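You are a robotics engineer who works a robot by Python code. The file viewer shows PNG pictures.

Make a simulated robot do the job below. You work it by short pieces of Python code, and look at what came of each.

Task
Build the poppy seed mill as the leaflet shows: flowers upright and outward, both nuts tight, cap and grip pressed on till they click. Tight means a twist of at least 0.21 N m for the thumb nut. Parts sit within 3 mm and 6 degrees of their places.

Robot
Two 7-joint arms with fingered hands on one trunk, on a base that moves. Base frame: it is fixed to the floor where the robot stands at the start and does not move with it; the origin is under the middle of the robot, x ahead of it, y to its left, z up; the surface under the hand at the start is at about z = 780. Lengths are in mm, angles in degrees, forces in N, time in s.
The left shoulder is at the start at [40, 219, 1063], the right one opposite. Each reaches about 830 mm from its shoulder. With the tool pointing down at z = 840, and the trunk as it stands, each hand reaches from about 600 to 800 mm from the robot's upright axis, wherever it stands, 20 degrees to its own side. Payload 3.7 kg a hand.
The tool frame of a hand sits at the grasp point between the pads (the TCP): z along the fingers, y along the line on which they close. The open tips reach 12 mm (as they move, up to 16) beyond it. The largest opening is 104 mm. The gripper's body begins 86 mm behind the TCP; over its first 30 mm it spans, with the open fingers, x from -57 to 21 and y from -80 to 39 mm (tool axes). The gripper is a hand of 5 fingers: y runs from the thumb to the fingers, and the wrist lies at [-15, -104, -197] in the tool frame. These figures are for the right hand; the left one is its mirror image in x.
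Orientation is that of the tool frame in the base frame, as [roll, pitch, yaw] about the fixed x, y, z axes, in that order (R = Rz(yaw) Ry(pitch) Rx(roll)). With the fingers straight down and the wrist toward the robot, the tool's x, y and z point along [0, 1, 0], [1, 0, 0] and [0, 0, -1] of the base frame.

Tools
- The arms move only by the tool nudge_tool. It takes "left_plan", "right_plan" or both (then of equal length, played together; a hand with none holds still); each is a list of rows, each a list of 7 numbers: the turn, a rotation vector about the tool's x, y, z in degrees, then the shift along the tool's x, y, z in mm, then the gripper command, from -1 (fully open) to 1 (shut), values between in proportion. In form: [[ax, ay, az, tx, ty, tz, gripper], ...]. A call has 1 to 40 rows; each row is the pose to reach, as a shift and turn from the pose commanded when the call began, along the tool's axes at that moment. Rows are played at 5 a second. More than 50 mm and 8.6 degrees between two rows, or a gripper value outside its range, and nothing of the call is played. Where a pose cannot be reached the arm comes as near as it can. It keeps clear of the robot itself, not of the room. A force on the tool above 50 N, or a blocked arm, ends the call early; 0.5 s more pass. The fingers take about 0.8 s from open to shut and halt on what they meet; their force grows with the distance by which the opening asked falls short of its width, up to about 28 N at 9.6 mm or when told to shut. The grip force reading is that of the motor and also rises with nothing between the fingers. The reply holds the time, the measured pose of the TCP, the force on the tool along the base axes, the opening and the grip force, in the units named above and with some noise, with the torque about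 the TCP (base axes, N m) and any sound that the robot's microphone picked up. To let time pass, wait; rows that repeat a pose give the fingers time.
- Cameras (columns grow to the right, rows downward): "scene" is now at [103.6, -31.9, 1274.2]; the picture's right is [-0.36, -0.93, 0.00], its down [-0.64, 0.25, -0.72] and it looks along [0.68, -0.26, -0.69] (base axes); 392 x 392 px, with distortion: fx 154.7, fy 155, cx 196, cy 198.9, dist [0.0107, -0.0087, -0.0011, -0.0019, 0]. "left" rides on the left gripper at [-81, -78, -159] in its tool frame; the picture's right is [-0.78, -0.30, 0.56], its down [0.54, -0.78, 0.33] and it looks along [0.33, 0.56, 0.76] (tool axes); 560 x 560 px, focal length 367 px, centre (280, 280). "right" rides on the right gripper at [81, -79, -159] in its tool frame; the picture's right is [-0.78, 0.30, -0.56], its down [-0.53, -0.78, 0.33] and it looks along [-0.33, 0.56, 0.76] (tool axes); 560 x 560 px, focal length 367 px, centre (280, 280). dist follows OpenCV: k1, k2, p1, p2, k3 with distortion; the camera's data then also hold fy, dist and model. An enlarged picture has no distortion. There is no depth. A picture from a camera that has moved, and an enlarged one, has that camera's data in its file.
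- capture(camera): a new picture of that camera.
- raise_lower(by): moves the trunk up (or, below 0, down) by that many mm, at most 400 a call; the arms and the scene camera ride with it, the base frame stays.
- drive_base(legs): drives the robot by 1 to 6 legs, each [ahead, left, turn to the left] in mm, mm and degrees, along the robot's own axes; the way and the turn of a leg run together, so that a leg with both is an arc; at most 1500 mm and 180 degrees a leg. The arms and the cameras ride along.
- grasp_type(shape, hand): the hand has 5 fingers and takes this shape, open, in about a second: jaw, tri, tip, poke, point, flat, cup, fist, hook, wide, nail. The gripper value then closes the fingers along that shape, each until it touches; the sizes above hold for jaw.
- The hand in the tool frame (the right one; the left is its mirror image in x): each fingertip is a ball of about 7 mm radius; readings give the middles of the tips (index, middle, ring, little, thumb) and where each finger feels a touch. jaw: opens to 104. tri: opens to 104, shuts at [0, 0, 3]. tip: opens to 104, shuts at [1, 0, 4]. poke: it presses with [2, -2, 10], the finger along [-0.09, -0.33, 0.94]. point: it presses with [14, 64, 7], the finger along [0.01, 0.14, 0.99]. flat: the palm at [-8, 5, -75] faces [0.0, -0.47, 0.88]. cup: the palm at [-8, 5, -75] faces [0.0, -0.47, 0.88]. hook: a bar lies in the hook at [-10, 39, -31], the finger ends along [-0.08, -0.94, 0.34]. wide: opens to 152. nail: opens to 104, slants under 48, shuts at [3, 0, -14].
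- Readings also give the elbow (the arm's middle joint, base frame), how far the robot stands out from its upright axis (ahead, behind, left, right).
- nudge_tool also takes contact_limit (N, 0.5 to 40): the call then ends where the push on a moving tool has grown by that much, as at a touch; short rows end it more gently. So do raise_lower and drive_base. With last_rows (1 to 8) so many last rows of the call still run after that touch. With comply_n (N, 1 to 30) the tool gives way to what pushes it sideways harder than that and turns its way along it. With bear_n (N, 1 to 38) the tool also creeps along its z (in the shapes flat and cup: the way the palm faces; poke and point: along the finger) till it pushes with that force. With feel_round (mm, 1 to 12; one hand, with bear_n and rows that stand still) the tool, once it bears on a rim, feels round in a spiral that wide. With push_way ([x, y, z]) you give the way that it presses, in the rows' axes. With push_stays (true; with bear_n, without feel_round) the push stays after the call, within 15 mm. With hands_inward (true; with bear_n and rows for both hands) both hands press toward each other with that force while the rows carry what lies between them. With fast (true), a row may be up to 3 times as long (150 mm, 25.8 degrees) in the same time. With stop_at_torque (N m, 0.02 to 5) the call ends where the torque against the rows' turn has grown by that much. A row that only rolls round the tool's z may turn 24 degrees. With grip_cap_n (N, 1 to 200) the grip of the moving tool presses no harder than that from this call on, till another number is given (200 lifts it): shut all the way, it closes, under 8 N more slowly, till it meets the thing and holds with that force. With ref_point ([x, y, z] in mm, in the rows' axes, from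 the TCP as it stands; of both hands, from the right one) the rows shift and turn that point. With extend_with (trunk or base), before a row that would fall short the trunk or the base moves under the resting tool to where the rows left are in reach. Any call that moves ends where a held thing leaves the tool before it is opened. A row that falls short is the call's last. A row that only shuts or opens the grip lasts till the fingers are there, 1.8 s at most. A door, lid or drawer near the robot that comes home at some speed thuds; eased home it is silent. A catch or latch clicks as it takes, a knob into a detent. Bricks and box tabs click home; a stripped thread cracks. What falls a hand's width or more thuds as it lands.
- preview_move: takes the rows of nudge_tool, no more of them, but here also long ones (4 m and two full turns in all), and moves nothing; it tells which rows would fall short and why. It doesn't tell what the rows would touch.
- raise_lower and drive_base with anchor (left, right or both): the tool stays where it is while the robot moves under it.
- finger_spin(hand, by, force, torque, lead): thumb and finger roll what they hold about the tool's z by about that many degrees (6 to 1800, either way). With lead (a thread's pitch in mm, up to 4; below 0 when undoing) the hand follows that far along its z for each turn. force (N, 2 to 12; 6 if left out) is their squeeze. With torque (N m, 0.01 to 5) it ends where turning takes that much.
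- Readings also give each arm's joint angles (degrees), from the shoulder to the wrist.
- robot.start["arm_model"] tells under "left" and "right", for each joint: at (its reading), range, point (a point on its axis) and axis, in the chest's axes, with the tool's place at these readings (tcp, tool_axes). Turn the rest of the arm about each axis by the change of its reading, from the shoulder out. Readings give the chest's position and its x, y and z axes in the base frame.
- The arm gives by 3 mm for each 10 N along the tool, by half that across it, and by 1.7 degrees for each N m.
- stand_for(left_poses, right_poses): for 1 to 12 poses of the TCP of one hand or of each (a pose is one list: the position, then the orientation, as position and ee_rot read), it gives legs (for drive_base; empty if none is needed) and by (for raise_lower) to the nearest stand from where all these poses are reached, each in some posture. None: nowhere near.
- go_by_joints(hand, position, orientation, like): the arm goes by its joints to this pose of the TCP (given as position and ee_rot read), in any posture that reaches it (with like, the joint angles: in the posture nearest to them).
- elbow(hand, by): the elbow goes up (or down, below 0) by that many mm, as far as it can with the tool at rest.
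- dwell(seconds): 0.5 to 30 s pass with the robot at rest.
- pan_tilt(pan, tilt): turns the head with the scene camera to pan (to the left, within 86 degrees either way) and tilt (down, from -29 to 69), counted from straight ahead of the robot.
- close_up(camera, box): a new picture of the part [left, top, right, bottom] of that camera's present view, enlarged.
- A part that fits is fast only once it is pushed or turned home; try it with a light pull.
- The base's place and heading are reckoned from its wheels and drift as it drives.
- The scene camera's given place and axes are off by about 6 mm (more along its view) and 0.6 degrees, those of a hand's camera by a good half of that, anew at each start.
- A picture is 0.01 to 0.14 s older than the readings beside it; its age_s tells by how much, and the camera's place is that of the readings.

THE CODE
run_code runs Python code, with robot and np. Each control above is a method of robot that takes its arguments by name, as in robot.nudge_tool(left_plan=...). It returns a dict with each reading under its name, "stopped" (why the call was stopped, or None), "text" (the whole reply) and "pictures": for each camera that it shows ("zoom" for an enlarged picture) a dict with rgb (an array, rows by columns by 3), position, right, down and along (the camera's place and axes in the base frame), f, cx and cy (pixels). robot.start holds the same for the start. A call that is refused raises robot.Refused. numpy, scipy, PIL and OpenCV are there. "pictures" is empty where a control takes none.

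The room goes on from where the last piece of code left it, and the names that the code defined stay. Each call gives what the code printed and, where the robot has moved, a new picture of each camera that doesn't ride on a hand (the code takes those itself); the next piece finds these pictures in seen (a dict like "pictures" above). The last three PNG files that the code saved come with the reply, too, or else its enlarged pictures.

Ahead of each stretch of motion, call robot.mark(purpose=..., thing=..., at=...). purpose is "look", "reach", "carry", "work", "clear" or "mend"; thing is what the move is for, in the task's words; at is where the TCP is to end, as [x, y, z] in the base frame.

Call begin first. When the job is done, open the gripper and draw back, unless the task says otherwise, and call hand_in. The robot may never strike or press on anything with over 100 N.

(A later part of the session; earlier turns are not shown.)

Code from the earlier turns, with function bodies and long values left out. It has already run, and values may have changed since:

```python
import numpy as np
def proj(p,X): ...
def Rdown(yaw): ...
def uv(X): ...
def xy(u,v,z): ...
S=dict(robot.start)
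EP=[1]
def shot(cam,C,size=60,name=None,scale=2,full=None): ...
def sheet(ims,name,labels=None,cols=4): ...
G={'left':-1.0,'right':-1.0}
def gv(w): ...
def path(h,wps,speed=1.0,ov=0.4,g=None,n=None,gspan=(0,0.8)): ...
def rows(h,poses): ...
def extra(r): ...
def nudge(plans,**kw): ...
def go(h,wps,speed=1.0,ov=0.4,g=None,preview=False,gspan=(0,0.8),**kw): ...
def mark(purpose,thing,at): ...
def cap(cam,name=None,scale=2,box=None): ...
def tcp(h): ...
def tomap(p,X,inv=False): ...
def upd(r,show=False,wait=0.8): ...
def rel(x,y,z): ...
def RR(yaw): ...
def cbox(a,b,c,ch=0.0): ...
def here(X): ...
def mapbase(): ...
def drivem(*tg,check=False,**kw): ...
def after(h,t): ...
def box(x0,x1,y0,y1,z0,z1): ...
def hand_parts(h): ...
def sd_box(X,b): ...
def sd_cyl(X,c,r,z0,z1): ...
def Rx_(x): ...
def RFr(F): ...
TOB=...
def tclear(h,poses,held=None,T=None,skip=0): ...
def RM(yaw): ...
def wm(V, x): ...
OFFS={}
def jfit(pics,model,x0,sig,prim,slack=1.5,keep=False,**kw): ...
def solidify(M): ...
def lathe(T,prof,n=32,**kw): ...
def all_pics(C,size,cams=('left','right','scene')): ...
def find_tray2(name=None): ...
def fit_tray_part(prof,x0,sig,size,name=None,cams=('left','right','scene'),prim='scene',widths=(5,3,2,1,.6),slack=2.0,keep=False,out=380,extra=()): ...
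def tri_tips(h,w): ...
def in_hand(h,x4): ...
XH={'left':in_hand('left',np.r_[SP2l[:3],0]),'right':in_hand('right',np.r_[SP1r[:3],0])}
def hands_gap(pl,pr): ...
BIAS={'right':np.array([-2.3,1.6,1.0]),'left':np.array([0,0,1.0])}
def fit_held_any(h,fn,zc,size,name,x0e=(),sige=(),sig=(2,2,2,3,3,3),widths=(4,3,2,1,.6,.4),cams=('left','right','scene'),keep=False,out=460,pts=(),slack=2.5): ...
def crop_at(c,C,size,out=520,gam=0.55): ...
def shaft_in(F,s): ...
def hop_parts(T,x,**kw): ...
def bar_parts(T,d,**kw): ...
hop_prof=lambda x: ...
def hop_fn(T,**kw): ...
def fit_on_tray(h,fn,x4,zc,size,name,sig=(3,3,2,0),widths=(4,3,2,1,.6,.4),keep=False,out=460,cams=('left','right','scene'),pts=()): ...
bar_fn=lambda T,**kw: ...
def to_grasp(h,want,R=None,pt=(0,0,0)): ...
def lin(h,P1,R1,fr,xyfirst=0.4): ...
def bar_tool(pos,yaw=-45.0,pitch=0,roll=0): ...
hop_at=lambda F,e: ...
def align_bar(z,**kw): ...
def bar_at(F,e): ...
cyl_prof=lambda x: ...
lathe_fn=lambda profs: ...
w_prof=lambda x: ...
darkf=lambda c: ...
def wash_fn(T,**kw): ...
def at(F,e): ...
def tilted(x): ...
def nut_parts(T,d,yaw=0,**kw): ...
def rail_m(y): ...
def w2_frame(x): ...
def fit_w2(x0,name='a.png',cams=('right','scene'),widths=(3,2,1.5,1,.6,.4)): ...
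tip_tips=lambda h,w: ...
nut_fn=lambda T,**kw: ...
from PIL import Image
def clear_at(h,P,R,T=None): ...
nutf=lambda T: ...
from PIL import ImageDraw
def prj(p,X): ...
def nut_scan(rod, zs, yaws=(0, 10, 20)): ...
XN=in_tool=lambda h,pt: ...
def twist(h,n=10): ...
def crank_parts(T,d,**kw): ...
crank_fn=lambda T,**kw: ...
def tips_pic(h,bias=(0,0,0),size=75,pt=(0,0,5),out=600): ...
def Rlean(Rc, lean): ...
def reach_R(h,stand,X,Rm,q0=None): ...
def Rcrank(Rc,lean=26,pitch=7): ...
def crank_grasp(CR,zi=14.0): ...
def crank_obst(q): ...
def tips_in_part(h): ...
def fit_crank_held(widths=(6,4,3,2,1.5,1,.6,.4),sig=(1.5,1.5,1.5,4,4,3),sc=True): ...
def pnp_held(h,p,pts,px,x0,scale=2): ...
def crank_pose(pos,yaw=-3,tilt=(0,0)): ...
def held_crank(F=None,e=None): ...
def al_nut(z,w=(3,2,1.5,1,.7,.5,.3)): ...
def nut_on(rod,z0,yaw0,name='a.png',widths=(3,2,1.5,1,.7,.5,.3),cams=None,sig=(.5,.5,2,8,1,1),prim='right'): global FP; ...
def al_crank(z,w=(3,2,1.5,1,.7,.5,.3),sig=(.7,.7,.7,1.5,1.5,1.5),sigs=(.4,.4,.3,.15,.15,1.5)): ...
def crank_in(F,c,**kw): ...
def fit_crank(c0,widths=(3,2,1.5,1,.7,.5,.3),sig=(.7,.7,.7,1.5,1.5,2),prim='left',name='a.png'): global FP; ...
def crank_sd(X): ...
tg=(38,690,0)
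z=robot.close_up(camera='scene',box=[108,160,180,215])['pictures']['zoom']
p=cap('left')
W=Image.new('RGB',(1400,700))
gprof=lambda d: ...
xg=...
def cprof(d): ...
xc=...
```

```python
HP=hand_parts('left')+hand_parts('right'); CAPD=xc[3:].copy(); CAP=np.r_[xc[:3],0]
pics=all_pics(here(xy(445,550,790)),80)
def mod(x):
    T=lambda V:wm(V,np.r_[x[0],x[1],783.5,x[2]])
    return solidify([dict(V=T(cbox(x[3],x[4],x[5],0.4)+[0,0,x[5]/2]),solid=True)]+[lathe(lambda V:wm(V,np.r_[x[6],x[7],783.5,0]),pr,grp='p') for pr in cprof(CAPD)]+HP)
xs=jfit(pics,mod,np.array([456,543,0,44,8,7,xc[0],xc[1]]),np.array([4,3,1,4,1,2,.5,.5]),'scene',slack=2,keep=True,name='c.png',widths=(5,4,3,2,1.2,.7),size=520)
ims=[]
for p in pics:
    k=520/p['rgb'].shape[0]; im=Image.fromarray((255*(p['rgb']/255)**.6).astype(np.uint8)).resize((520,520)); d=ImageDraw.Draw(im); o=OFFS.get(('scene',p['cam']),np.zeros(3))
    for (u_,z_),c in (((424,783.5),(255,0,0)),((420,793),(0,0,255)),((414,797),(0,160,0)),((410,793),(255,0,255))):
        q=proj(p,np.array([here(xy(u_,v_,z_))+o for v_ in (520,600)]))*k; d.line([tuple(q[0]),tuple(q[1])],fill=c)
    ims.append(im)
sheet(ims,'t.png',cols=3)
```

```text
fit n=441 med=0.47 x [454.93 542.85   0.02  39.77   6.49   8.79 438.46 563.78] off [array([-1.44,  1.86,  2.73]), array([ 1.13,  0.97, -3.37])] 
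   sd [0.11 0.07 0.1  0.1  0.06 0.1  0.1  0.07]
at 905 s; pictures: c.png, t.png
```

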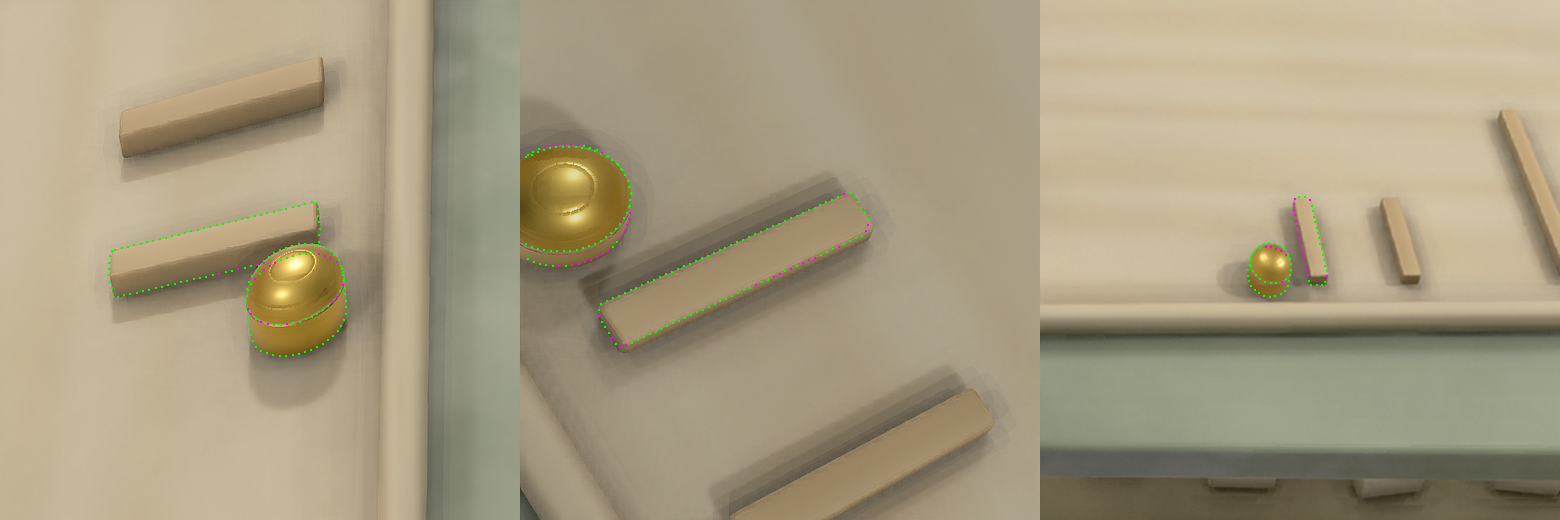

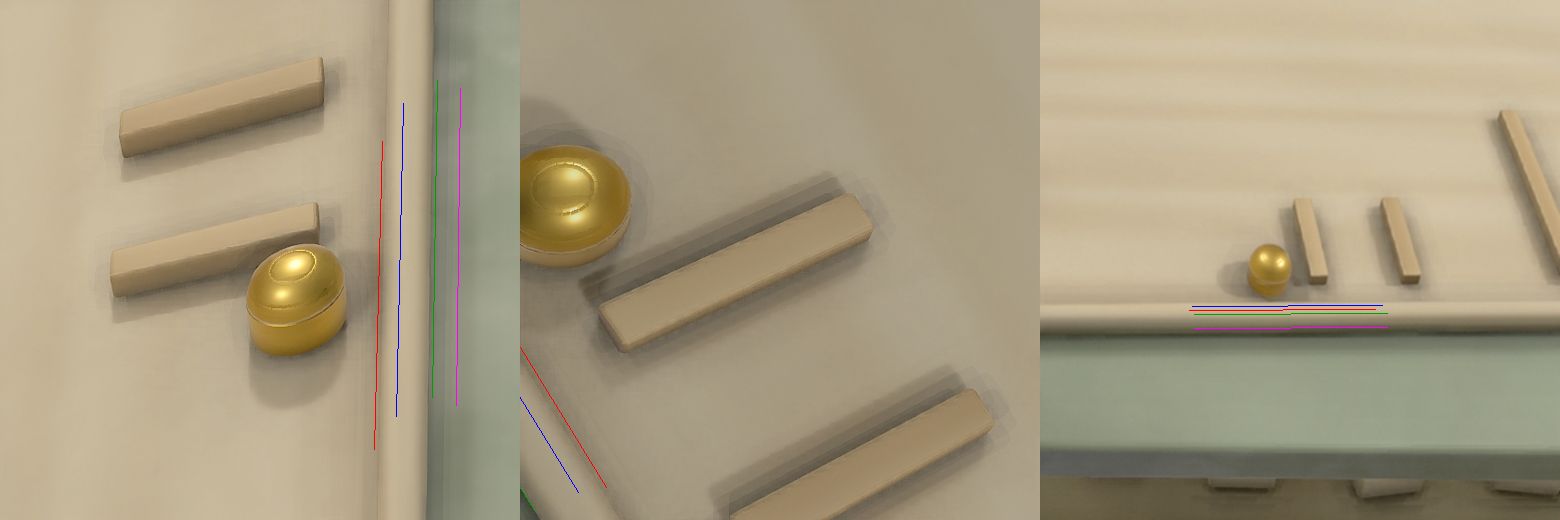

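```python
mb=mapbase(); print(mb)
CAP=np.array([xs[6],xs[7],783.5,0]); GRD=xg[3:].copy(); GRP=np.r_[xg[:3],0]
for yw in (-90,-110,-123): print('left cap',yw,reach_R('left',mb,[CAP[0],CAP[1],798],Rdown(yw)),robot.preview_move(left_plan=rows('left',[(here(xy(CAP[0],CAP[1],840)),RM(yw),G['left'])]))['text'].split('\n')[0])
print('right cap',reach_R('right',mb,[CAP[0],CAP[1],798],Rdown(57)))
for yw in (15,25,35): print('right grip',yw,reach_R('right',mb,[GRP[0],GRP[1],822],Rdown(yw)))
print('left grip',reach_R('left',mb,[GRP[0],GRP[1],822],Rdown(-20)))
for st in ((45,-690,0),(25,-690,0),(45,-650,0),(45,-730,0)):
    print(st,'natural',reach_R('left',st,[681,-649,1045],Rdown(-15)),reach_R('right',st,[677,-739,1075],Rdown(10)),'crossed',reach_R('left',st,[677,-739,1075],Rdown(-28)),reach_R('right',st,[681,-649,1045],Rdown(25)))
```

```text
[ 36.47 668.56   0.2 ]
left cap -90 ([104.0, 9.0, -117.0, 95.0, 116.0, -29.0, -20.0], 0.0) every row is in reach
left cap -110 ([97.0, 9.0, -109.0, 85.0, 128.0, -46.0, -52.0], 0.0) every row is in reach
left cap -123 ([94.0, 6.0, -107.0, 78.0, 133.0, -56.0, -68.0], 0.0) every row is in reach
right cap ([63.0, 54.0, -70.0, 124.0, 69.0, -60.0, 11.0], 0.0)
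right grip 15 ([81.0, 3.0, -76.0, 47.0, 55.0, -62.0, 32.0], 0.0)
right grip 25 ([81.0, 3.0, -74.0, 45.0, 62.0, -59.0, 18.0], 0.0)
right grip 35 ([81.0, 3.0, -71.0, 41.0, 70.0, -57.0, 1.0], 0.0)
left grip ([103.0, 1.0, -132.0, 50.0, 112.0, -35.0, 26.0], 0.0)
(45, -690, 0) natural ([128.0, 8.0, -126.0, 58.0, 120.0, -55.0, 28.0], 0.0) ([105.0, 12.0, -69.0, 57.0, 68.0, -87.0, 33.0], 0.0) crossed ([123.0, -5.0, -119.0, 37.0, 127.0, -63.0, 10.0], 0.0) ([103.0, 0.0, -69.0, 46.0, 71.0, -79.0, 20.0], 0.0)
(25, -690, 0) natural ([124.0, 5.0, -125.0, 50.0, 122.0, -57.0, 23.0], 0.0) ([105.0, 8.0, -69.0, 48.0, 68.0, -85.0, 28.0], 0.0) crossed ([117.0, -13.0, -118.0, 18.0, 129.0, -69.0, 1.0], 0.0) ([104.0, -5.0, -68.0, 34.0, 72.0, -77.0, 13.0], 0.0)
(45, -650, 0) natural ([126.0, 2.0, -126.0, 53.0, 121.0, -57.0, 29.0], 0.0) ([104.0, 17.0, -68.0, 60.0, 69.0, -88.0, 31.0], 0.0) crossed ([119.0, -15.0, -118.0, 21.0, 128.0, -68.0, 7.0], 0.0) ([101.0, 7.0, -68.0, 52.0, 72.0, -80.0, 20.0], 0.0)
(45, -730, 0) natural ([129.0, 13.0, -126.0, 62.0, 119.0, -55.0, 25.0], 0.0) ([106.0, 5.0, -70.0, 52.0, 67.0, -86.0, 34.0], 0.0) crossed ([125.0, 2.0, -119.0, 45.0, 127.0, -61.0, 10.0], 0.0) ([104.0, -8.0, -69.0, 36.0, 71.0, -77.0, 19.0], 0.0)
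at 905 s; pictures: scene
```

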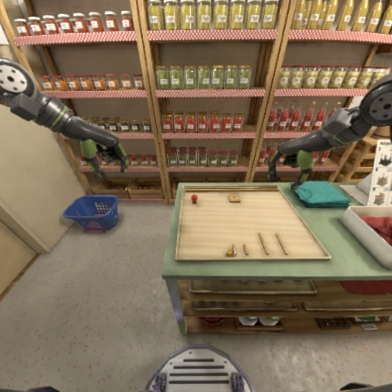

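```python
cap_fn=lathe_fn(cprof(CAPD)); SUP=xs[:6].copy()
for k in ('crank','supports','cap','rim','gripknob'): TOB.pop(k,None)
TOB['cap']=lambda q: sd_cyl(q,CAP[:2],9,783,802.5); TOB['rim']=lambda q: sd_box(q,box(414.5,422.7,225,755,783,794.5)); TOB['support']=lambda q: sd_box(q,box(435,475,539.6,546.1,783,792.3)); TOB['gripknob']=lambda q: sd_cyl(q,GRP[:2],15.2,783,828)
YC=-124; Rg=RM(YC)
def cap_tcp(C,zi,off=(-9.3,-13.6),w=24): return wm([[off[0],off[1],zi]],C)[0]-Rg@(np.array([0,w/2+7,4.0])+BIAS['left'])
Ph=cap_tcp(CAP,32)
wps=[(Ph+[0,0,45],Rg,0.9,0.5),(Ph,Rg,0.7,0.6)]
pl=path('left',wps,g=gv(24)); print(len(pl),hands_gap(pl,[(*tcp('right'),0)])); tclear('left',pl,T=tip_tips('left',24)); go('left',wps,preview=True)
mark('reach','cap',cap_tcp(CAP,10))
nudge({'left':rows('left',pl)},grip_cap_n=10)
def fit_cap_tray(name='c.png',widths=(5,4,3,2,1.2,.7,.4),free=(3,3,2),cams=('left','right','scene'),dsig=(0,0,0,0,0)):
    global CAP,CAPD,SUPO
    HP=hand_parts('left')+hand_parts('right'); pics=all_pics(wm([[4,-8,8]],CAP)[0],70,cams)
    def mod(x):
        return solidify([dict(V=wm(cbox(SUP[3],SUP[4],SUP[5],0.4)+[0,0,SUP[5]/2],np.r_[x[3],x[4],x[2],0]),solid=True)]+[lathe(lambda V:wm(V,np.r_[x[:3],0]),pr,grp='p') for pr in cprof(x[5:])]+HP)
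    x=jfit(pics,mod,np.r_[CAP[:3],CAP[:2]+SUPO,CAPD],np.r_[free,free[:2],dsig],'left',slack=3,name=name,widths=widths,size=480)
    CAP=np.r_[x[:3],0]; SUPO=x[3:5]-x[:2]; CAPD=x[5:].copy(); XH['left']=in_hand('left',CAP); print('support rel',np.round(SUPO,2),'tips in cap axes',tips_in_part('left').tolist())
SUPO=SUP[:2]-CAP[:2]
fit_cap_tray(dsig=(.1,1,1,1,1))
```

```text
18 94.2
clearance {('hand', 'cap'): (8.7, 18), ('hand', 'rim'): (15.8, 18), ('hand', 'support'): (18.1, 18), ('hand', 'floor'): (25.9, 18)}
18 every row is in reach
left fingertips at the last pose, as now bent (base frame): [[525.0, 455.0, 818.0], [551.0, 469.0, 870.0], [565.0, 460.0, 878.0], [574.0, 453.0, 884.0], [560.0, 490.0, 819.0]]
left t=909.7 uvz=[334.08 633.87 819.64] yaw=-113.3 zaxis=[ -0.2   0.1 -57.3] F=[ 0.18 -0.47 -0.4 ] M=[0.007, -0.019, 0.01] w=20.7 gf=0.0 stop=None
  | left joints allow a turn about the tool's z of: [80.0, -60.0]
fit n=281 med=0.59 x [437.   566.42 787.81 453.48 545.54   8.66  13.7   10.78  19.32   2.41] off [array([-0., -0.,  0.]), array([ 0.15, -1.76, -2.2 ])] 
   sd [0.07 0.33 0.56 0.07 0.4  0.04 0.14 0.08 0.45 0.82]
support rel [ 16.48 -20.89] tips in cap axes [[-7.94, -19.31, 27.82], [12.49, 12.75, 27.94]]
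at 910 s; pictures: scene, c.png
```

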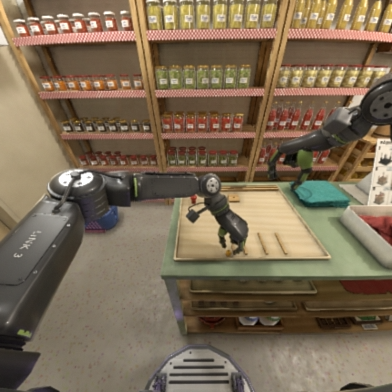

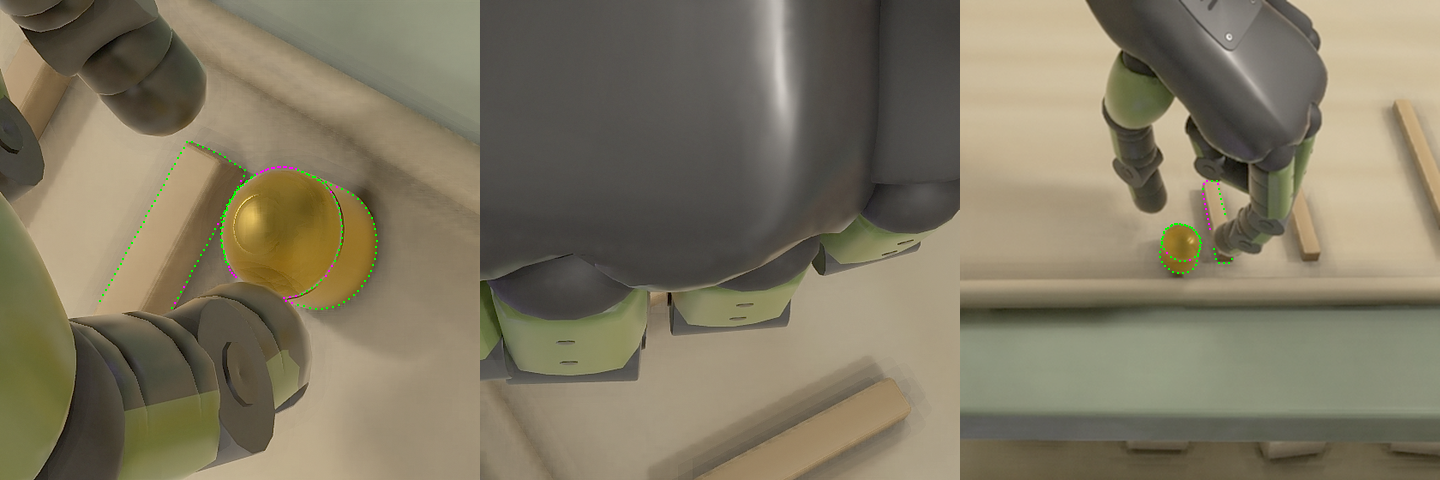

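```python
CAP=np.array([438.2,564.6,785.0,0]); CAPD=np.array([8.9,11,11.2,19.5,2.4]); SUPO=SUP[:2]-xs[6:8]
fit_cap_tray(widths=(4,3,2,1.2,.7,.4),free=(3,3,.05),cams=('left','scene'),dsig=(.2,1,1,1,1)); print(CAP,CAPD,S['left_fingertips'])
p=shot('left',wm([[-5,-8,10]],CAP)[0],60); k=900/p['rgb'].shape[0]; im=Image.fromarray((255*(p['rgb']/255)**.6).astype(np.uint8)).resize((900,900),Image.LANCZOS); d=ImageDraw.Draw(im)
for (u_,z_),c in (((-15.8,0),(255,0,0)),((-15.8,7),(0,0,255)),((-19.9,11),(0,160,0)),((-24,7),(255,0,255))):
    q=proj(p,wm([[u_,-30,z_],[u_,20,z_]],CAP))*k; d.line([tuple(q[0]),tuple(q[1])],fill=c)
P,R=tcp('left')
for t in np.array(S['left_fingertips'])[[0,4]]:
    X=P+R@(t+BIAS['left']); q=proj(p,X)[0]*k; r=7*p['f']/np.linalg.norm(X-p['position'])*k; d.ellipse([q[0]-r,q[1]-r,q[0]+r,q[1]+r],outline=(255,0,0))
im.save('t.png')
```

```text
fit n=270 med=0.62 x [437.35 564.83 785.01 453.76 543.5    8.77  13.6   10.91  19.5    2.82] off [array([ 1.06, -0.48, -1.88])] 
   sd [0.03 0.06 0.05 0.03 0.04 0.03 0.17 0.08 0.45 0.82]
support rel [ 16.41 -21.33] tips in cap axes [[-8.28, -17.72, 30.63], [12.15, 14.34, 30.74]]
[437.35 564.83 785.01   0.  ] [ 8.77 13.6  10.91 19.5   2.82] [[0.4, 18.4, 3.0], [8.9, -3.6, -46.7], [24.5, -6.6, -55.0], [36.0, -7.4, -62.2], [-0.5, -19.6, 2.9]]
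at 910 s; pictures: c.png, t.png
```

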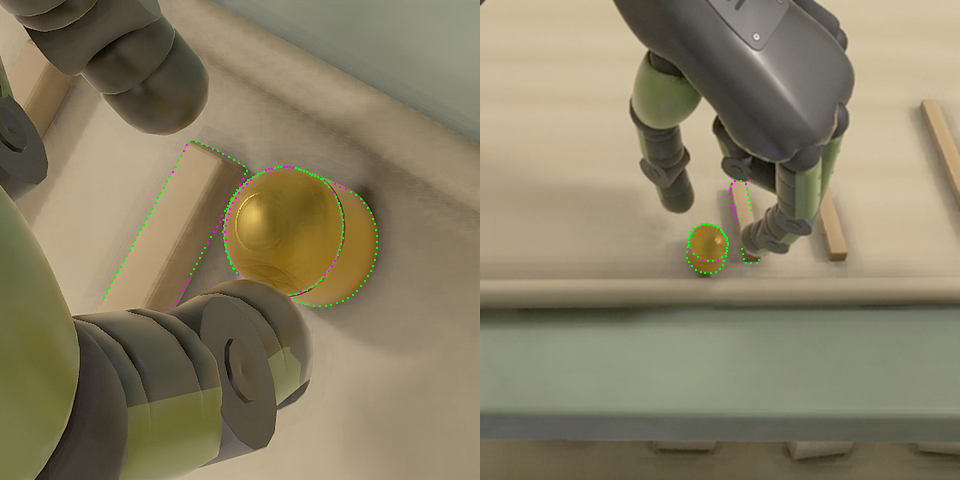

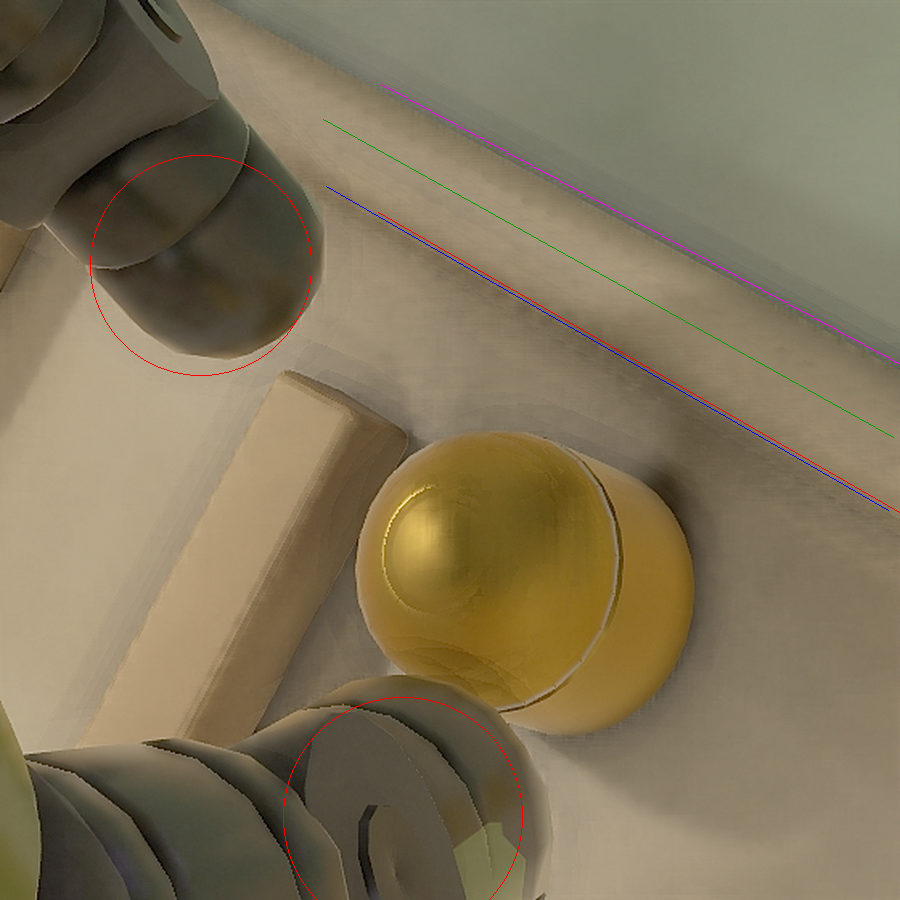

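```python
CAPD=np.array([8.85,11,11.4,19.5,2.8]); cap_fn=lathe_fn(cprof(CAPD))
def idx_in_cap(): return np.round((np.array([0,19,3.7])+BIAS['left']-XH['left'][:3])@Rx_(XH['left']),2)
def cap_shift(ds,g=None,**kw):
    A=Rx_(XH['left']); return nudge({'left':[[0,0,0,*(A@np.array(d,float)).tolist(),G['left'] if g is None else g[i]] for i,d in enumerate(ds)]},**kw)
c=idx_in_cap(); print(c); t=np.array([-9.1,-14.2,0])
cap_shift([t+[0,0,z]-c for z in (26,21,17.5)],contact_limit=2)
fit_cap_tray(widths=(4,3,2,1.2,.7,.4),free=(3,3,.3),cams=('left','scene')); print(idx_in_cap())
```

```text
[ -8.95 -17.99  29.93]
left t=910.7 uvz=[333.34 639.67 808.59] yaw=-113.3 zaxis=[ -0.3   0.1 -57.3] F=[ 0.17  0.39 -0.2 ] M=[-0.037, 0.039, -0.02] w=20.7 gf=0.0 stop=None
  | left joints allow a turn about the tool's z of: [90.0, -60.0]
fit n=226 med=0.57 x [437.64 565.53 784.73 454.63 544.33   8.85  11.    11.4   19.5    2.8 ] off [array([ 1.5 , -1.05, -2.52])] 
   sd [0.03 0.12 0.18 0.45 0.14 0.   0.   0.   0.   0.  ]
support rel [ 17.  -21.2] tips in cap axes [[-8.24, -12.58, 19.86], [12.18, 19.47, 19.97]]
[ -8.91 -12.85  19.16]
at 911 s; pictures: scene, c.png
```

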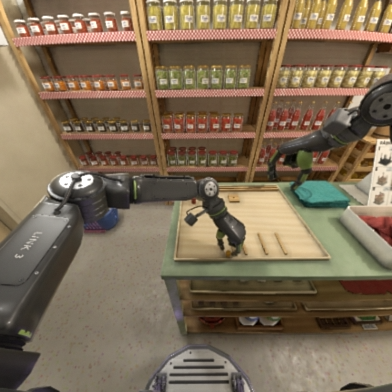

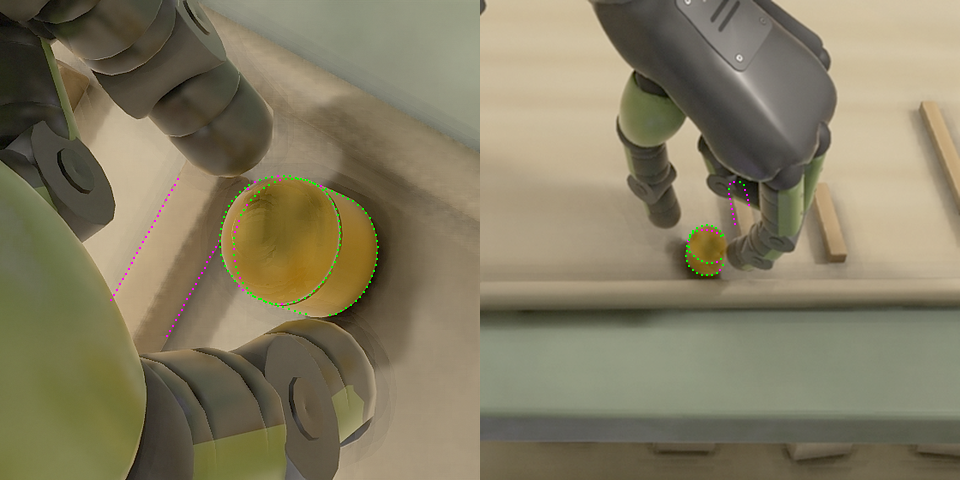

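```python
cap_shift([[-0.2,-0.5,-3],[-0.2,-0.6,-5.5],[-0.1,-0.4,-7.5],[0.1,0,-9.3]],contact_limit=2.5)
fit_cap_tray(widths=(4,3,2,1.2,.7,.4),free=(3,3,.3),cams=('left','scene')); print(idx_in_cap())
```

```text
left t=912.0 uvz=[333.2  639.34 799.52] yaw=-113.3 zaxis=[ -0.2   0.2 -57.3] F=[ 1.13 -0.42  0.3 ] M=[0.0, 0.0, 0.01] w=21.5 gf=0.1 stop=None
  | left_touch: [[-4.2, 22.3, 5.6], -, -, -, -]
  | left joints allow a turn about the tool's z of: [90.0, -60.0]
fit n=207 med=0.57 x [437.3  566.27 784.68 450.67 544.71   8.85  11.    11.4   19.5    2.8 ] off [array([ 1.55, -1.06, -1.6 ])] 
   sd [0.03 0.13 0.2  0.43 0.16 0.   0.   0.   0.   0.  ]
support rel [ 13.37 -21.57] tips in cap axes [[-8.09, -13.62, 10.8], [12.31, 18.45, 10.98]]
[ -8.76 -13.89  10.1 ]
at 912 s; pictures: scene, c.png
```

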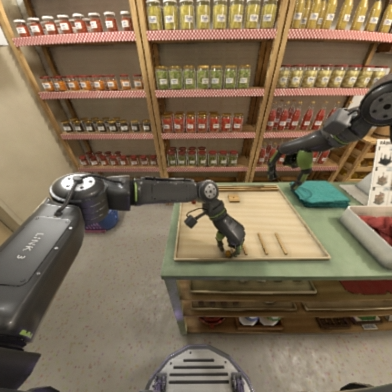

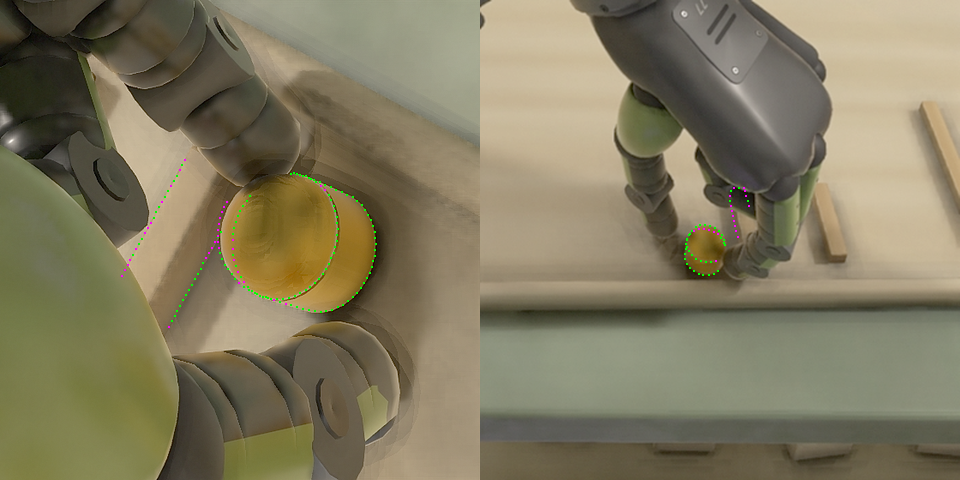

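```python
nudge({'left':[[0,0,0,0,-0.5,0,gv(17)],[0,0,0,0,-0.8,1.0,1.0]]},grip_cap_n=8); print(S['left_fingertips'])
XH['left'][1]=-0.6; XH['left'][2]-=1
def fit_cap_held(widths=(4,3,2,1.2,.7,.4),sig=(1.5,1.5,.7,3,3,0),cams=('left',)):
    fit_held_any('left',lambda T,e:cap_fn(T),(0,0,9),50,'c.png',sig=sig,widths=widths,cams=cams); print(tips_in_part('left').tolist())
fit_cap_held(cams=('left','scene'))
```

```text
left t=913.3 uvz=[334.65 640.19 799.35] yaw=-113.3 zaxis=[ -0.2   0.1 -57.3] F=[-0.61  0.19  2.9 ] M=[-0.013, 0.006, -0.01] w=16.1 gf=7.9 stop=None
  | left_touch: [[-1.1, 8.6, 4.4], -, -, -, [-0.7, -7.6, 3.8]]
  | left joints allow a turn about the tool's z of: [90.0, -60.0]
[[-0.6, 14.3, 2.5], [8.4, -2.7, -57.0], [24.4, -6.1, -63.7], [36.3, -5.8, -68.6], [0.6, -13.9, 2.6]]
fit n=133 med=0.48 x [ 0.84  1.11  1.97 -0.02  0.04  0.  ] off [array([ 0.58, -0.88, -0.54])] 
   sd [0.13 0.13 0.28 0.29 0.26 0.  ]
left in hand [ 0.44  0.51 15.81] axis in tool (deg) [-0.28 -0.15] in room [0.02 0.15] yaw 10.5
[[-8.5, -10.94, 12.28], [8.19, 11.82, 12.24]]
at 913 s; pictures: scene, c.png
```

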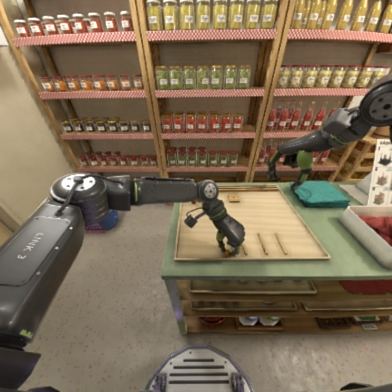

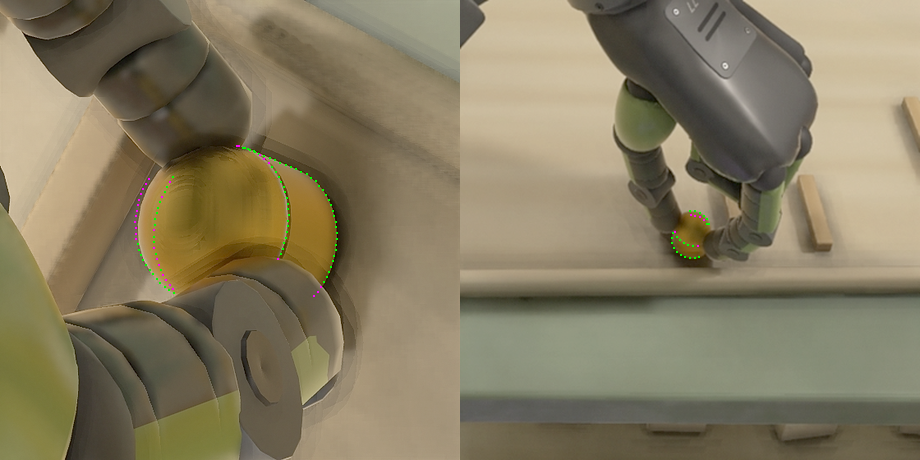

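```python
P,R=tcp('left'); mark('carry','cap',P+[0,0,28])
d=wm([[1.5,2,0]],CAP)[0]-wm([[0,0,0]],CAP)[0]
nudge({'left':rows('left',[(P+[0,0,z]+d*f,R,1) for z,f in ((4,.4),(12,1),(22,1),(28,1))])}); print(S['left_fingertips'])
XH['left'][:3]=[0,0,14.5]
fit_cap_held(cams=('left','scene'))
grip_fn=lathe_fn(gprof(GRD)); print(GRD)
Rr=RM(25); Pr=wm([[0,0,33]],GRP)[0]-Rr@(np.array([0,0,3.6])+BIAS['right'])+[0,0,40]
Pl=rel(480,230,1060); P,R=tcp('left')
pl=path('left',[(P+[0,0,30],R,0.8,0.7),(Pl,RR(-25),0.9,0.7)]); pr=path('right',[(Pr+[0,0,30],Rr,0.8,0.5),(Pr,Rr,0.7,0.6)],g=gv(48))
for dl in (5,8,11): print(dl,len(pl),len(pr),hands_gap(pl,[(*tcp('right'),0)]*dl+pr))
tclear('right',pr,T=tri_tips('right',48))
```

```text
left t=914.5 uvz=[335.24 642.3  824.99] yaw=-113.3 zaxis=[ -0.1   0.1 -57.3] F=[-0.24 -0.2   0.1 ] M=[0.035, -0.008, -0.01] w=13.2 gf=7.7 stop=None
  | left_touch: [[-0.2, 8.8, 5.4], -, -, -, [-0.8, -7.5, 4.2]]
  | left joints allow a turn about the tool's z of: [80.0, -60.0]
[[-1.0, 13.3, 3.8], [7.3, -2.8, -58.0], [24.5, -4.7, -63.9], [36.9, -5.6, -70.1], [-0.6, -13.0, 2.7]]
fit n=111 med=0.52 x [-0.26 -0.01  0.93  0.11 -1.82  0.  ] off [array([ 0.87, -2.46, -1.29])] 
   sd [0.14 0.15 0.3  0.35 0.3  0.  ]
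left in hand [-0.03 -0.19 15.42] axis in tool (deg) [-1.73  0.95] in room [-1.86 -0.32] yaw 10.5
[[-7.94, -10.7, 10.87], [7.06, 10.93, 11.52]]
[10.75 20.66 15.12 28.51 37.66  7.39 44.45]
5 24 18 95.9
8 24 18 104.5
11 24 18 104.5
clearance {('hand', 'gripknob'): (26.9, 18)}
at 915 s; pictures: scene, c.png
```

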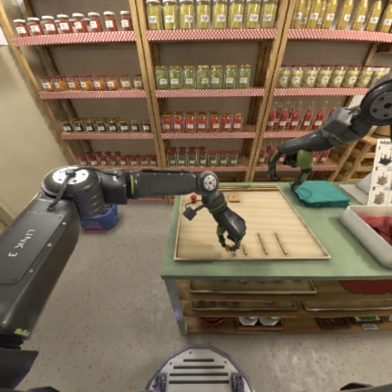

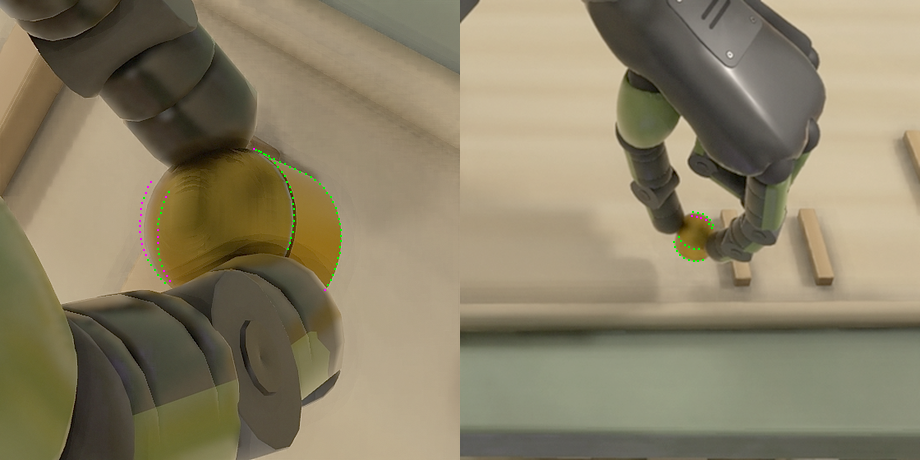

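```python
P,R=tcp('left'); Cc=P+R@np.array([0,0,6.]); box_=None
p0=cap('left'); q=proj(p0,Cc)[0]; box_=[int(q[0]-47),int(q[1]-47),int(q[0]+47),int(q[1]+47)]
a0=cap('left',None,2,box_)
r=upd(robot.dwell(seconds=3)); extra(r); print(S['left_fingertips'],S['left_grip_width'])
a1=cap('left',None,2,box_)
W=Image.new('RGB',(1400,700))
for i,a in enumerate((a0,a1)): W.paste(Image.fromarray((255*(a['rgb']/255)**.6).astype(np.uint8)).resize((700,700),Image.LANCZOS),(700*i,0))
W.save('t.png')
```

```text
| left_mean force: [0.07, 0.07, -0.37]
  | left_touch: [[0.3, 9.3, 4.8], -, -, -, [-0.4, -8.7, 5.1]]
  | right_mean force: [0.0, 0.06, 0.04]
[[-1.0, 13.3, 3.8], [7.3, -2.8, -58.0], [24.5, -4.7, -63.9], [36.9, -5.6, -70.1], [-0.3, -13.1, 3.0]] 11.7
at 918 s; pictures: scene, t.png
```

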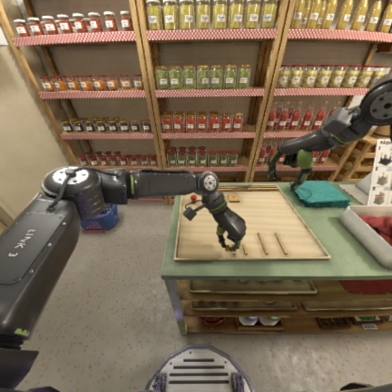

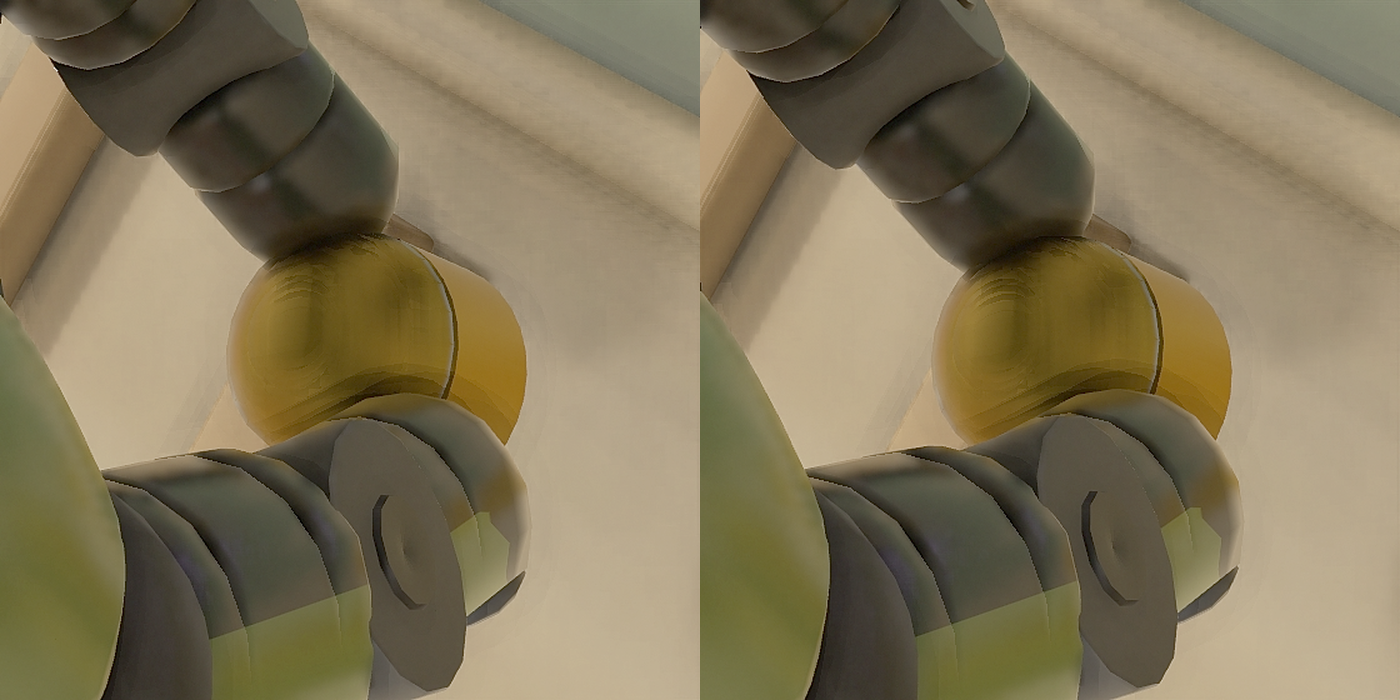

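```python
P,R=tcp('left'); Q=P+(here(xy(470,603,0))-here(xy(440.5,570.5,0))); Q[2]=804
mark('mend','cap',Q-[0,0,6])
ps=[(P+(Q-P)*[f,f,g],R,1) for f,g in ((.2,0),(.6,.15),(.92,.5),(1,.85),(1,1))]
nudge({'left':rows('left',ps)})
nudge({'left':[[0,0,0,0,0,z,1.0] for z in (1.5,3,4.5,6)]},contact_limit=1.5)
W=Image.new('RGB',(1200,600)); P,R=tcp('left'); W.paste(crop_at('left',P-[0,0,8],55,600,0.6),(0,0)); W.paste(crop_at('scene',P-[0,0,8],70,600,0.6),(600,0)); W.save('t.png')
```

```text
left t=919.0 uvz=[360.29 677.77 805.51] yaw=-113.3 zaxis=[ -0.3   0.2 -57.3] F=[-0.02 -0.22 -0.1 ] M=[0.013, -0.006, 0.03] w=13.4 gf=7.8 stop=None
  | left_touch: [[0.7, 8.6, 4.8], -, -, -, [0.1, -7.6, 4.1]]
  | left joints allow a turn about the tool's z of: [110.0, -60.0]
left t=920.5 uvz=[358.58 679.75 801.14] yaw=-113.3 zaxis=[ -0.2   0.2 -57.3] F=[ 0.38 -1.25  0.7 ] M=[0.013, -0.006, -0.04] w=14.0 gf=8.3 stop=stopped in row 4 (left hand): the force on the tool changed by as much as was asked; the commanded pose now lies on the row's line, as far along as the tool got
  | left_touch: [[0.0, 9.2, 4.9], -, -, -, [0.5, -8.8, 3.8]]
  | left joints allow a turn about the tool's z of: [110.0, -60.0]
  | stopped in row 4 (left hand): the force on the tool changed by as much as was asked; the commanded pose now lies on the row's line, as far along as the tool got
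at 920 s; pictures: scene, t.png
```

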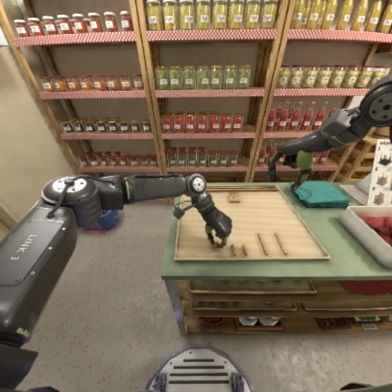

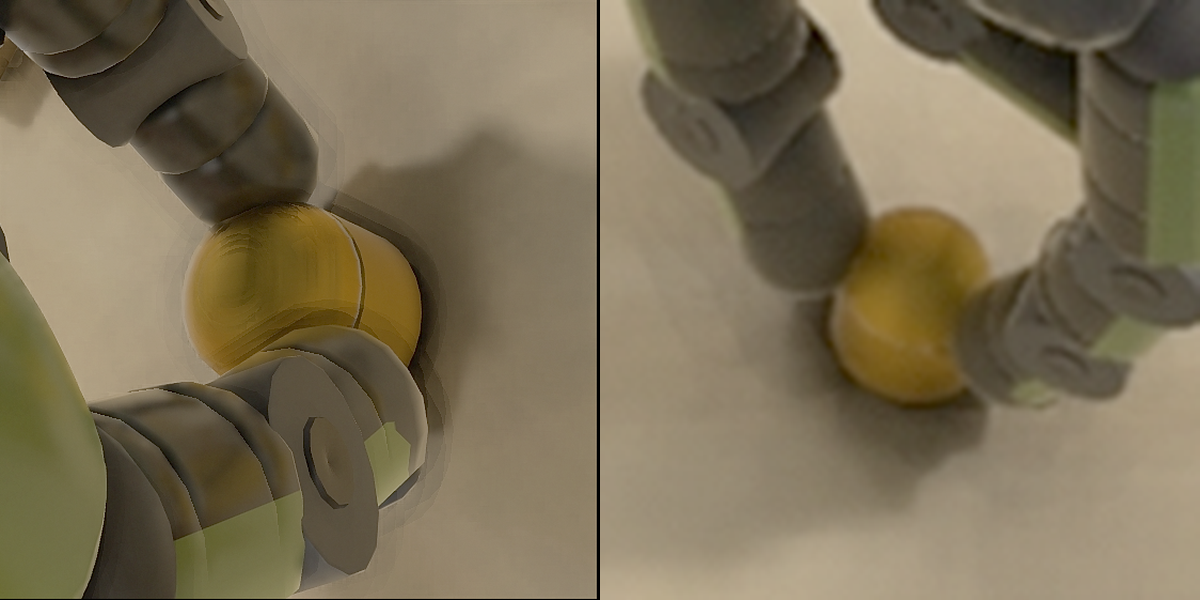

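```python
nudge({'left':[[0,0,0,0,0,0,gv(27)]]*2})
nudge({'left':[[0,0,0,0,0,z,gv(27)] for z in (1.5,3,4.5,5.5,6.5)]},contact_limit=1.5)
P,R=tcp('left'); q=uv(tomap({'ep':EP[0]},P)); CAP=np.array([q[0],q[1],784.7,0])
HP=hand_parts('left'); x=jfit(all_pics(wm([[0,0,9]],CAP)[0],55,('left','scene')),lambda x:solidify(cap_fn(lambda V:wm(V,np.r_[x,0]))+HP),CAP[:3],np.array([3,3,.5]),'left',slack=3,name='c.png',widths=(4,3,2,1.2,.7,.4),size=500)
CAP=np.r_[x,0]; XH['left']=in_hand('left',CAP); print(XH['left'][:3],tips_in_part('left').tolist(),S['left_fingertips'])
```

```text
left t=922.0 uvz=[358.59 679.83 800.79] yaw=-113.3 zaxis=[ -0.2   0.2 -57.3] F=[-0.12  0.6  -0.6 ] M=[-0.017, 0.015, 0.02] w=30.3 gf=0.0 stop=None
  | left_mean force: [-0.16, 0.01, 0.5]
  | right_mean force: [0.03, -0.12, 0.07]
  | left joints allow a turn about the tool's z of: [110.0, -60.0]
left t=923.4 uvz=[357.56 681.02 797.93] yaw=-113.3 zaxis=[ -0.3   0.2 -57.3] F=[ 0.16 -0.69  0.4 ] M=[0.011, 0.026, 0.03] w=29.4 gf=0.2 stop=stopped in row 5 (left hand): the force on the tool changed by as much as was asked; the commanded pose now lies on the row's line, as far along as the tool got
  | left_touch: [[-2.9, 23.1, 11.6], -, -, -, -]
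  | left joints allow a turn about the tool's z of: [110.0, -60.0]
  | stopped in row 5 (left hand): the force on the tool changed by as much as was asked; the commanded pose now lies on the row's line, as far along as the tool got
fit n=215 med=0.76 x [472.26 602.34 784.12] off [array([ 1.88, -0.49, -2.11])] 
   sd [0.04 0.14 0.22]
[ 2.65  1.08 13.8 ] [[-13.49, -15.06, 8.29], [10.68, 21.1, 10.35]] [[-0.2, 21.1, 4.5], [8.9, -3.9, -46.9], [25.0, -7.6, -56.2], [36.9, -7.7, -62.4], [-0.3, -22.4, 2.5]]
at 923 s; pictures: scene, c.png
```

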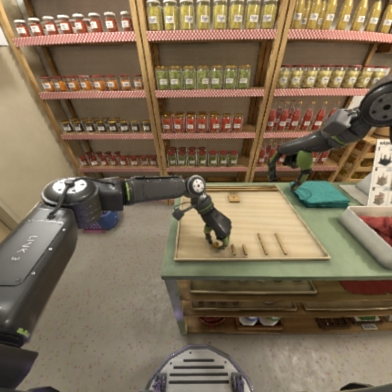

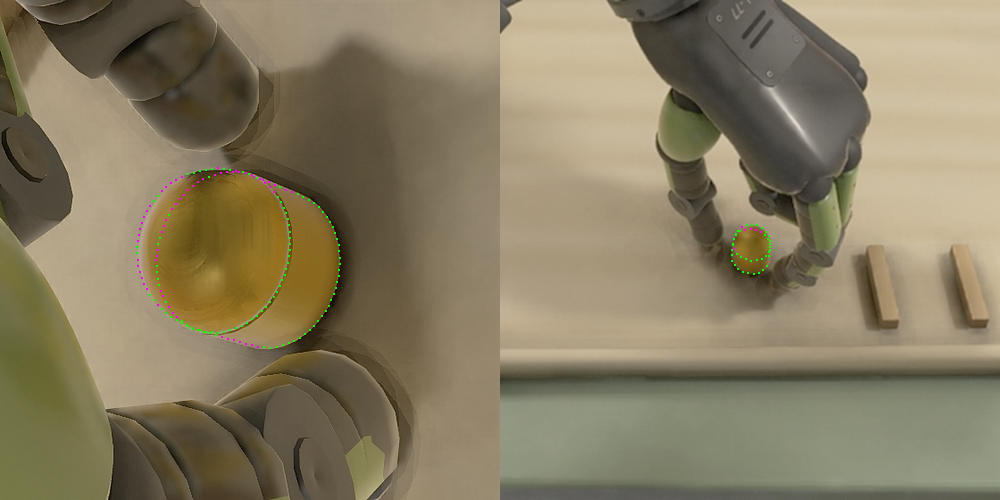

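```python
nudge({'left':[[0,0,0,1.3,0,-0.6,gv(23)],[0,0,0,1.3,0,-0.6,1.0]]},grip_cap_n=8); print(S['left_fingertips'])
XH['left'][:3]=[1,0.3,13.8]
fit_cap_held(cams=('left','scene'))
```

```text
left t=924.7 uvz=[361.29 680.7  797.43] yaw=-113.4 zaxis=[ -0.2   0.2 -57.3] F=[-0.08 -0.35  0.8 ] M=[-0.019, -0.007, -0.02] w=18.3 gf=7.5 stop=None
  | left_touch: [[-0.3, 8.4, 1.6], -, -, -, [0.4, -8.2, 2.2]]
  | left joints allow a turn about the tool's z of: [110.0, -60.0]
[[-1.2, 12.5, 2.8], [9.1, -4.5, -56.3], [23.9, -7.4, -63.8], [35.6, -7.2, -69.7], [0.3, -15.7, 1.7]]
fit n=130 med=0.54 x [ 0.59  0.14  1.03 -0.17  0.88  0.  ] off [array([ 0.23, -0.44, -0.94])] 
   sd [0.12 0.12 0.24 0.3  0.26 0.  ]
left in hand [ 1.49  0.54 14.83] axis in tool (deg) [ 0.31 -0.71] in room [0.74 0.35] yaw 10.5
[[-9.02, -8.51, 10.87], [7.93, 14.06, 12.33]]
at 925 s; pictures: scene, c.png
```

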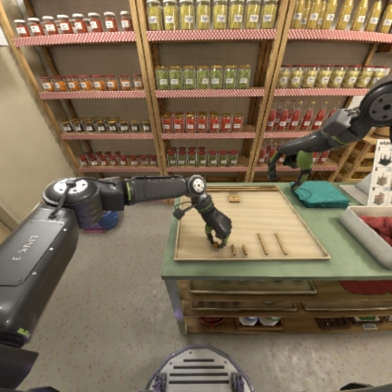

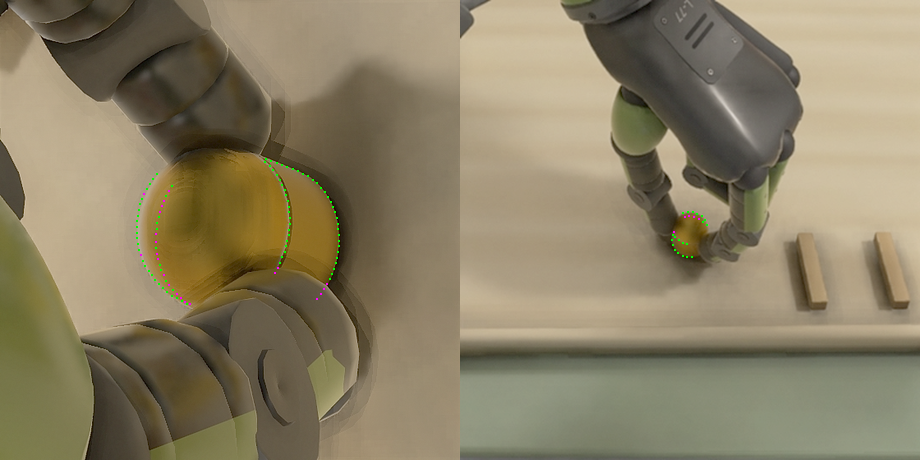

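```python
P,R=tcp('left'); mark('carry','cap',P+[0,0,28])
nudge({'left':rows('left',[(P+[0,0,z],R,1) for z in (4,12,22,28)])}); print(S['left_fingertips'])
a1=cap('left',None,2,box_)
W=Image.new('RGB',(1400,700))
for i,a in enumerate((a0,a1)): W.paste(Image.fromarray((255*(a['rgb']/255)**.6).astype(np.uint8)).resize((700,700),Image.LANCZOS),(700*i,0))
W.save('t.png')
fit_cap_held(cams=('left','scene'))
```

```text
left t=925.8 uvz=[359.5  679.85 825.14] yaw=-113.4 zaxis=[ -0.2   0.1 -57.3] F=[ 0.69  0.16 -0.6 ] M=[-0.037, -0.014, 0.01] w=15.0 gf=8.1 stop=None
  | left_touch: [[-0.1, 7.7, 2.7], -, -, -, [0.0, -9.4, 1.1]]
  | left joints allow a turn about the tool's z of: [110.0, -60.0]
[[-0.6, 13.6, 3.7], [9.3, -3.3, -59.7], [25.0, -3.9, -66.4], [36.8, -5.8, -70.9], [0.3, -15.7, 1.7]]
fit n=132 med=0.54 x [-0.15 -0.43 -0.12 -1.57 -0.23  0.  ] off [array([ 1.95, -0.32, -0.14])] 
   sd [0.14 0.13 0.26 0.31 0.31 0.  ]
left in hand [ 1.51  0.3  14.71] axis in tool (deg) [-0.76 -1.89] in room [0.21 1.9 ] yaw 10.5
[[-9.23, -10.21, 9.59], [7.83, 13.53, 12.54]]
at 926 s; pictures: scene, t.png, c.png
```

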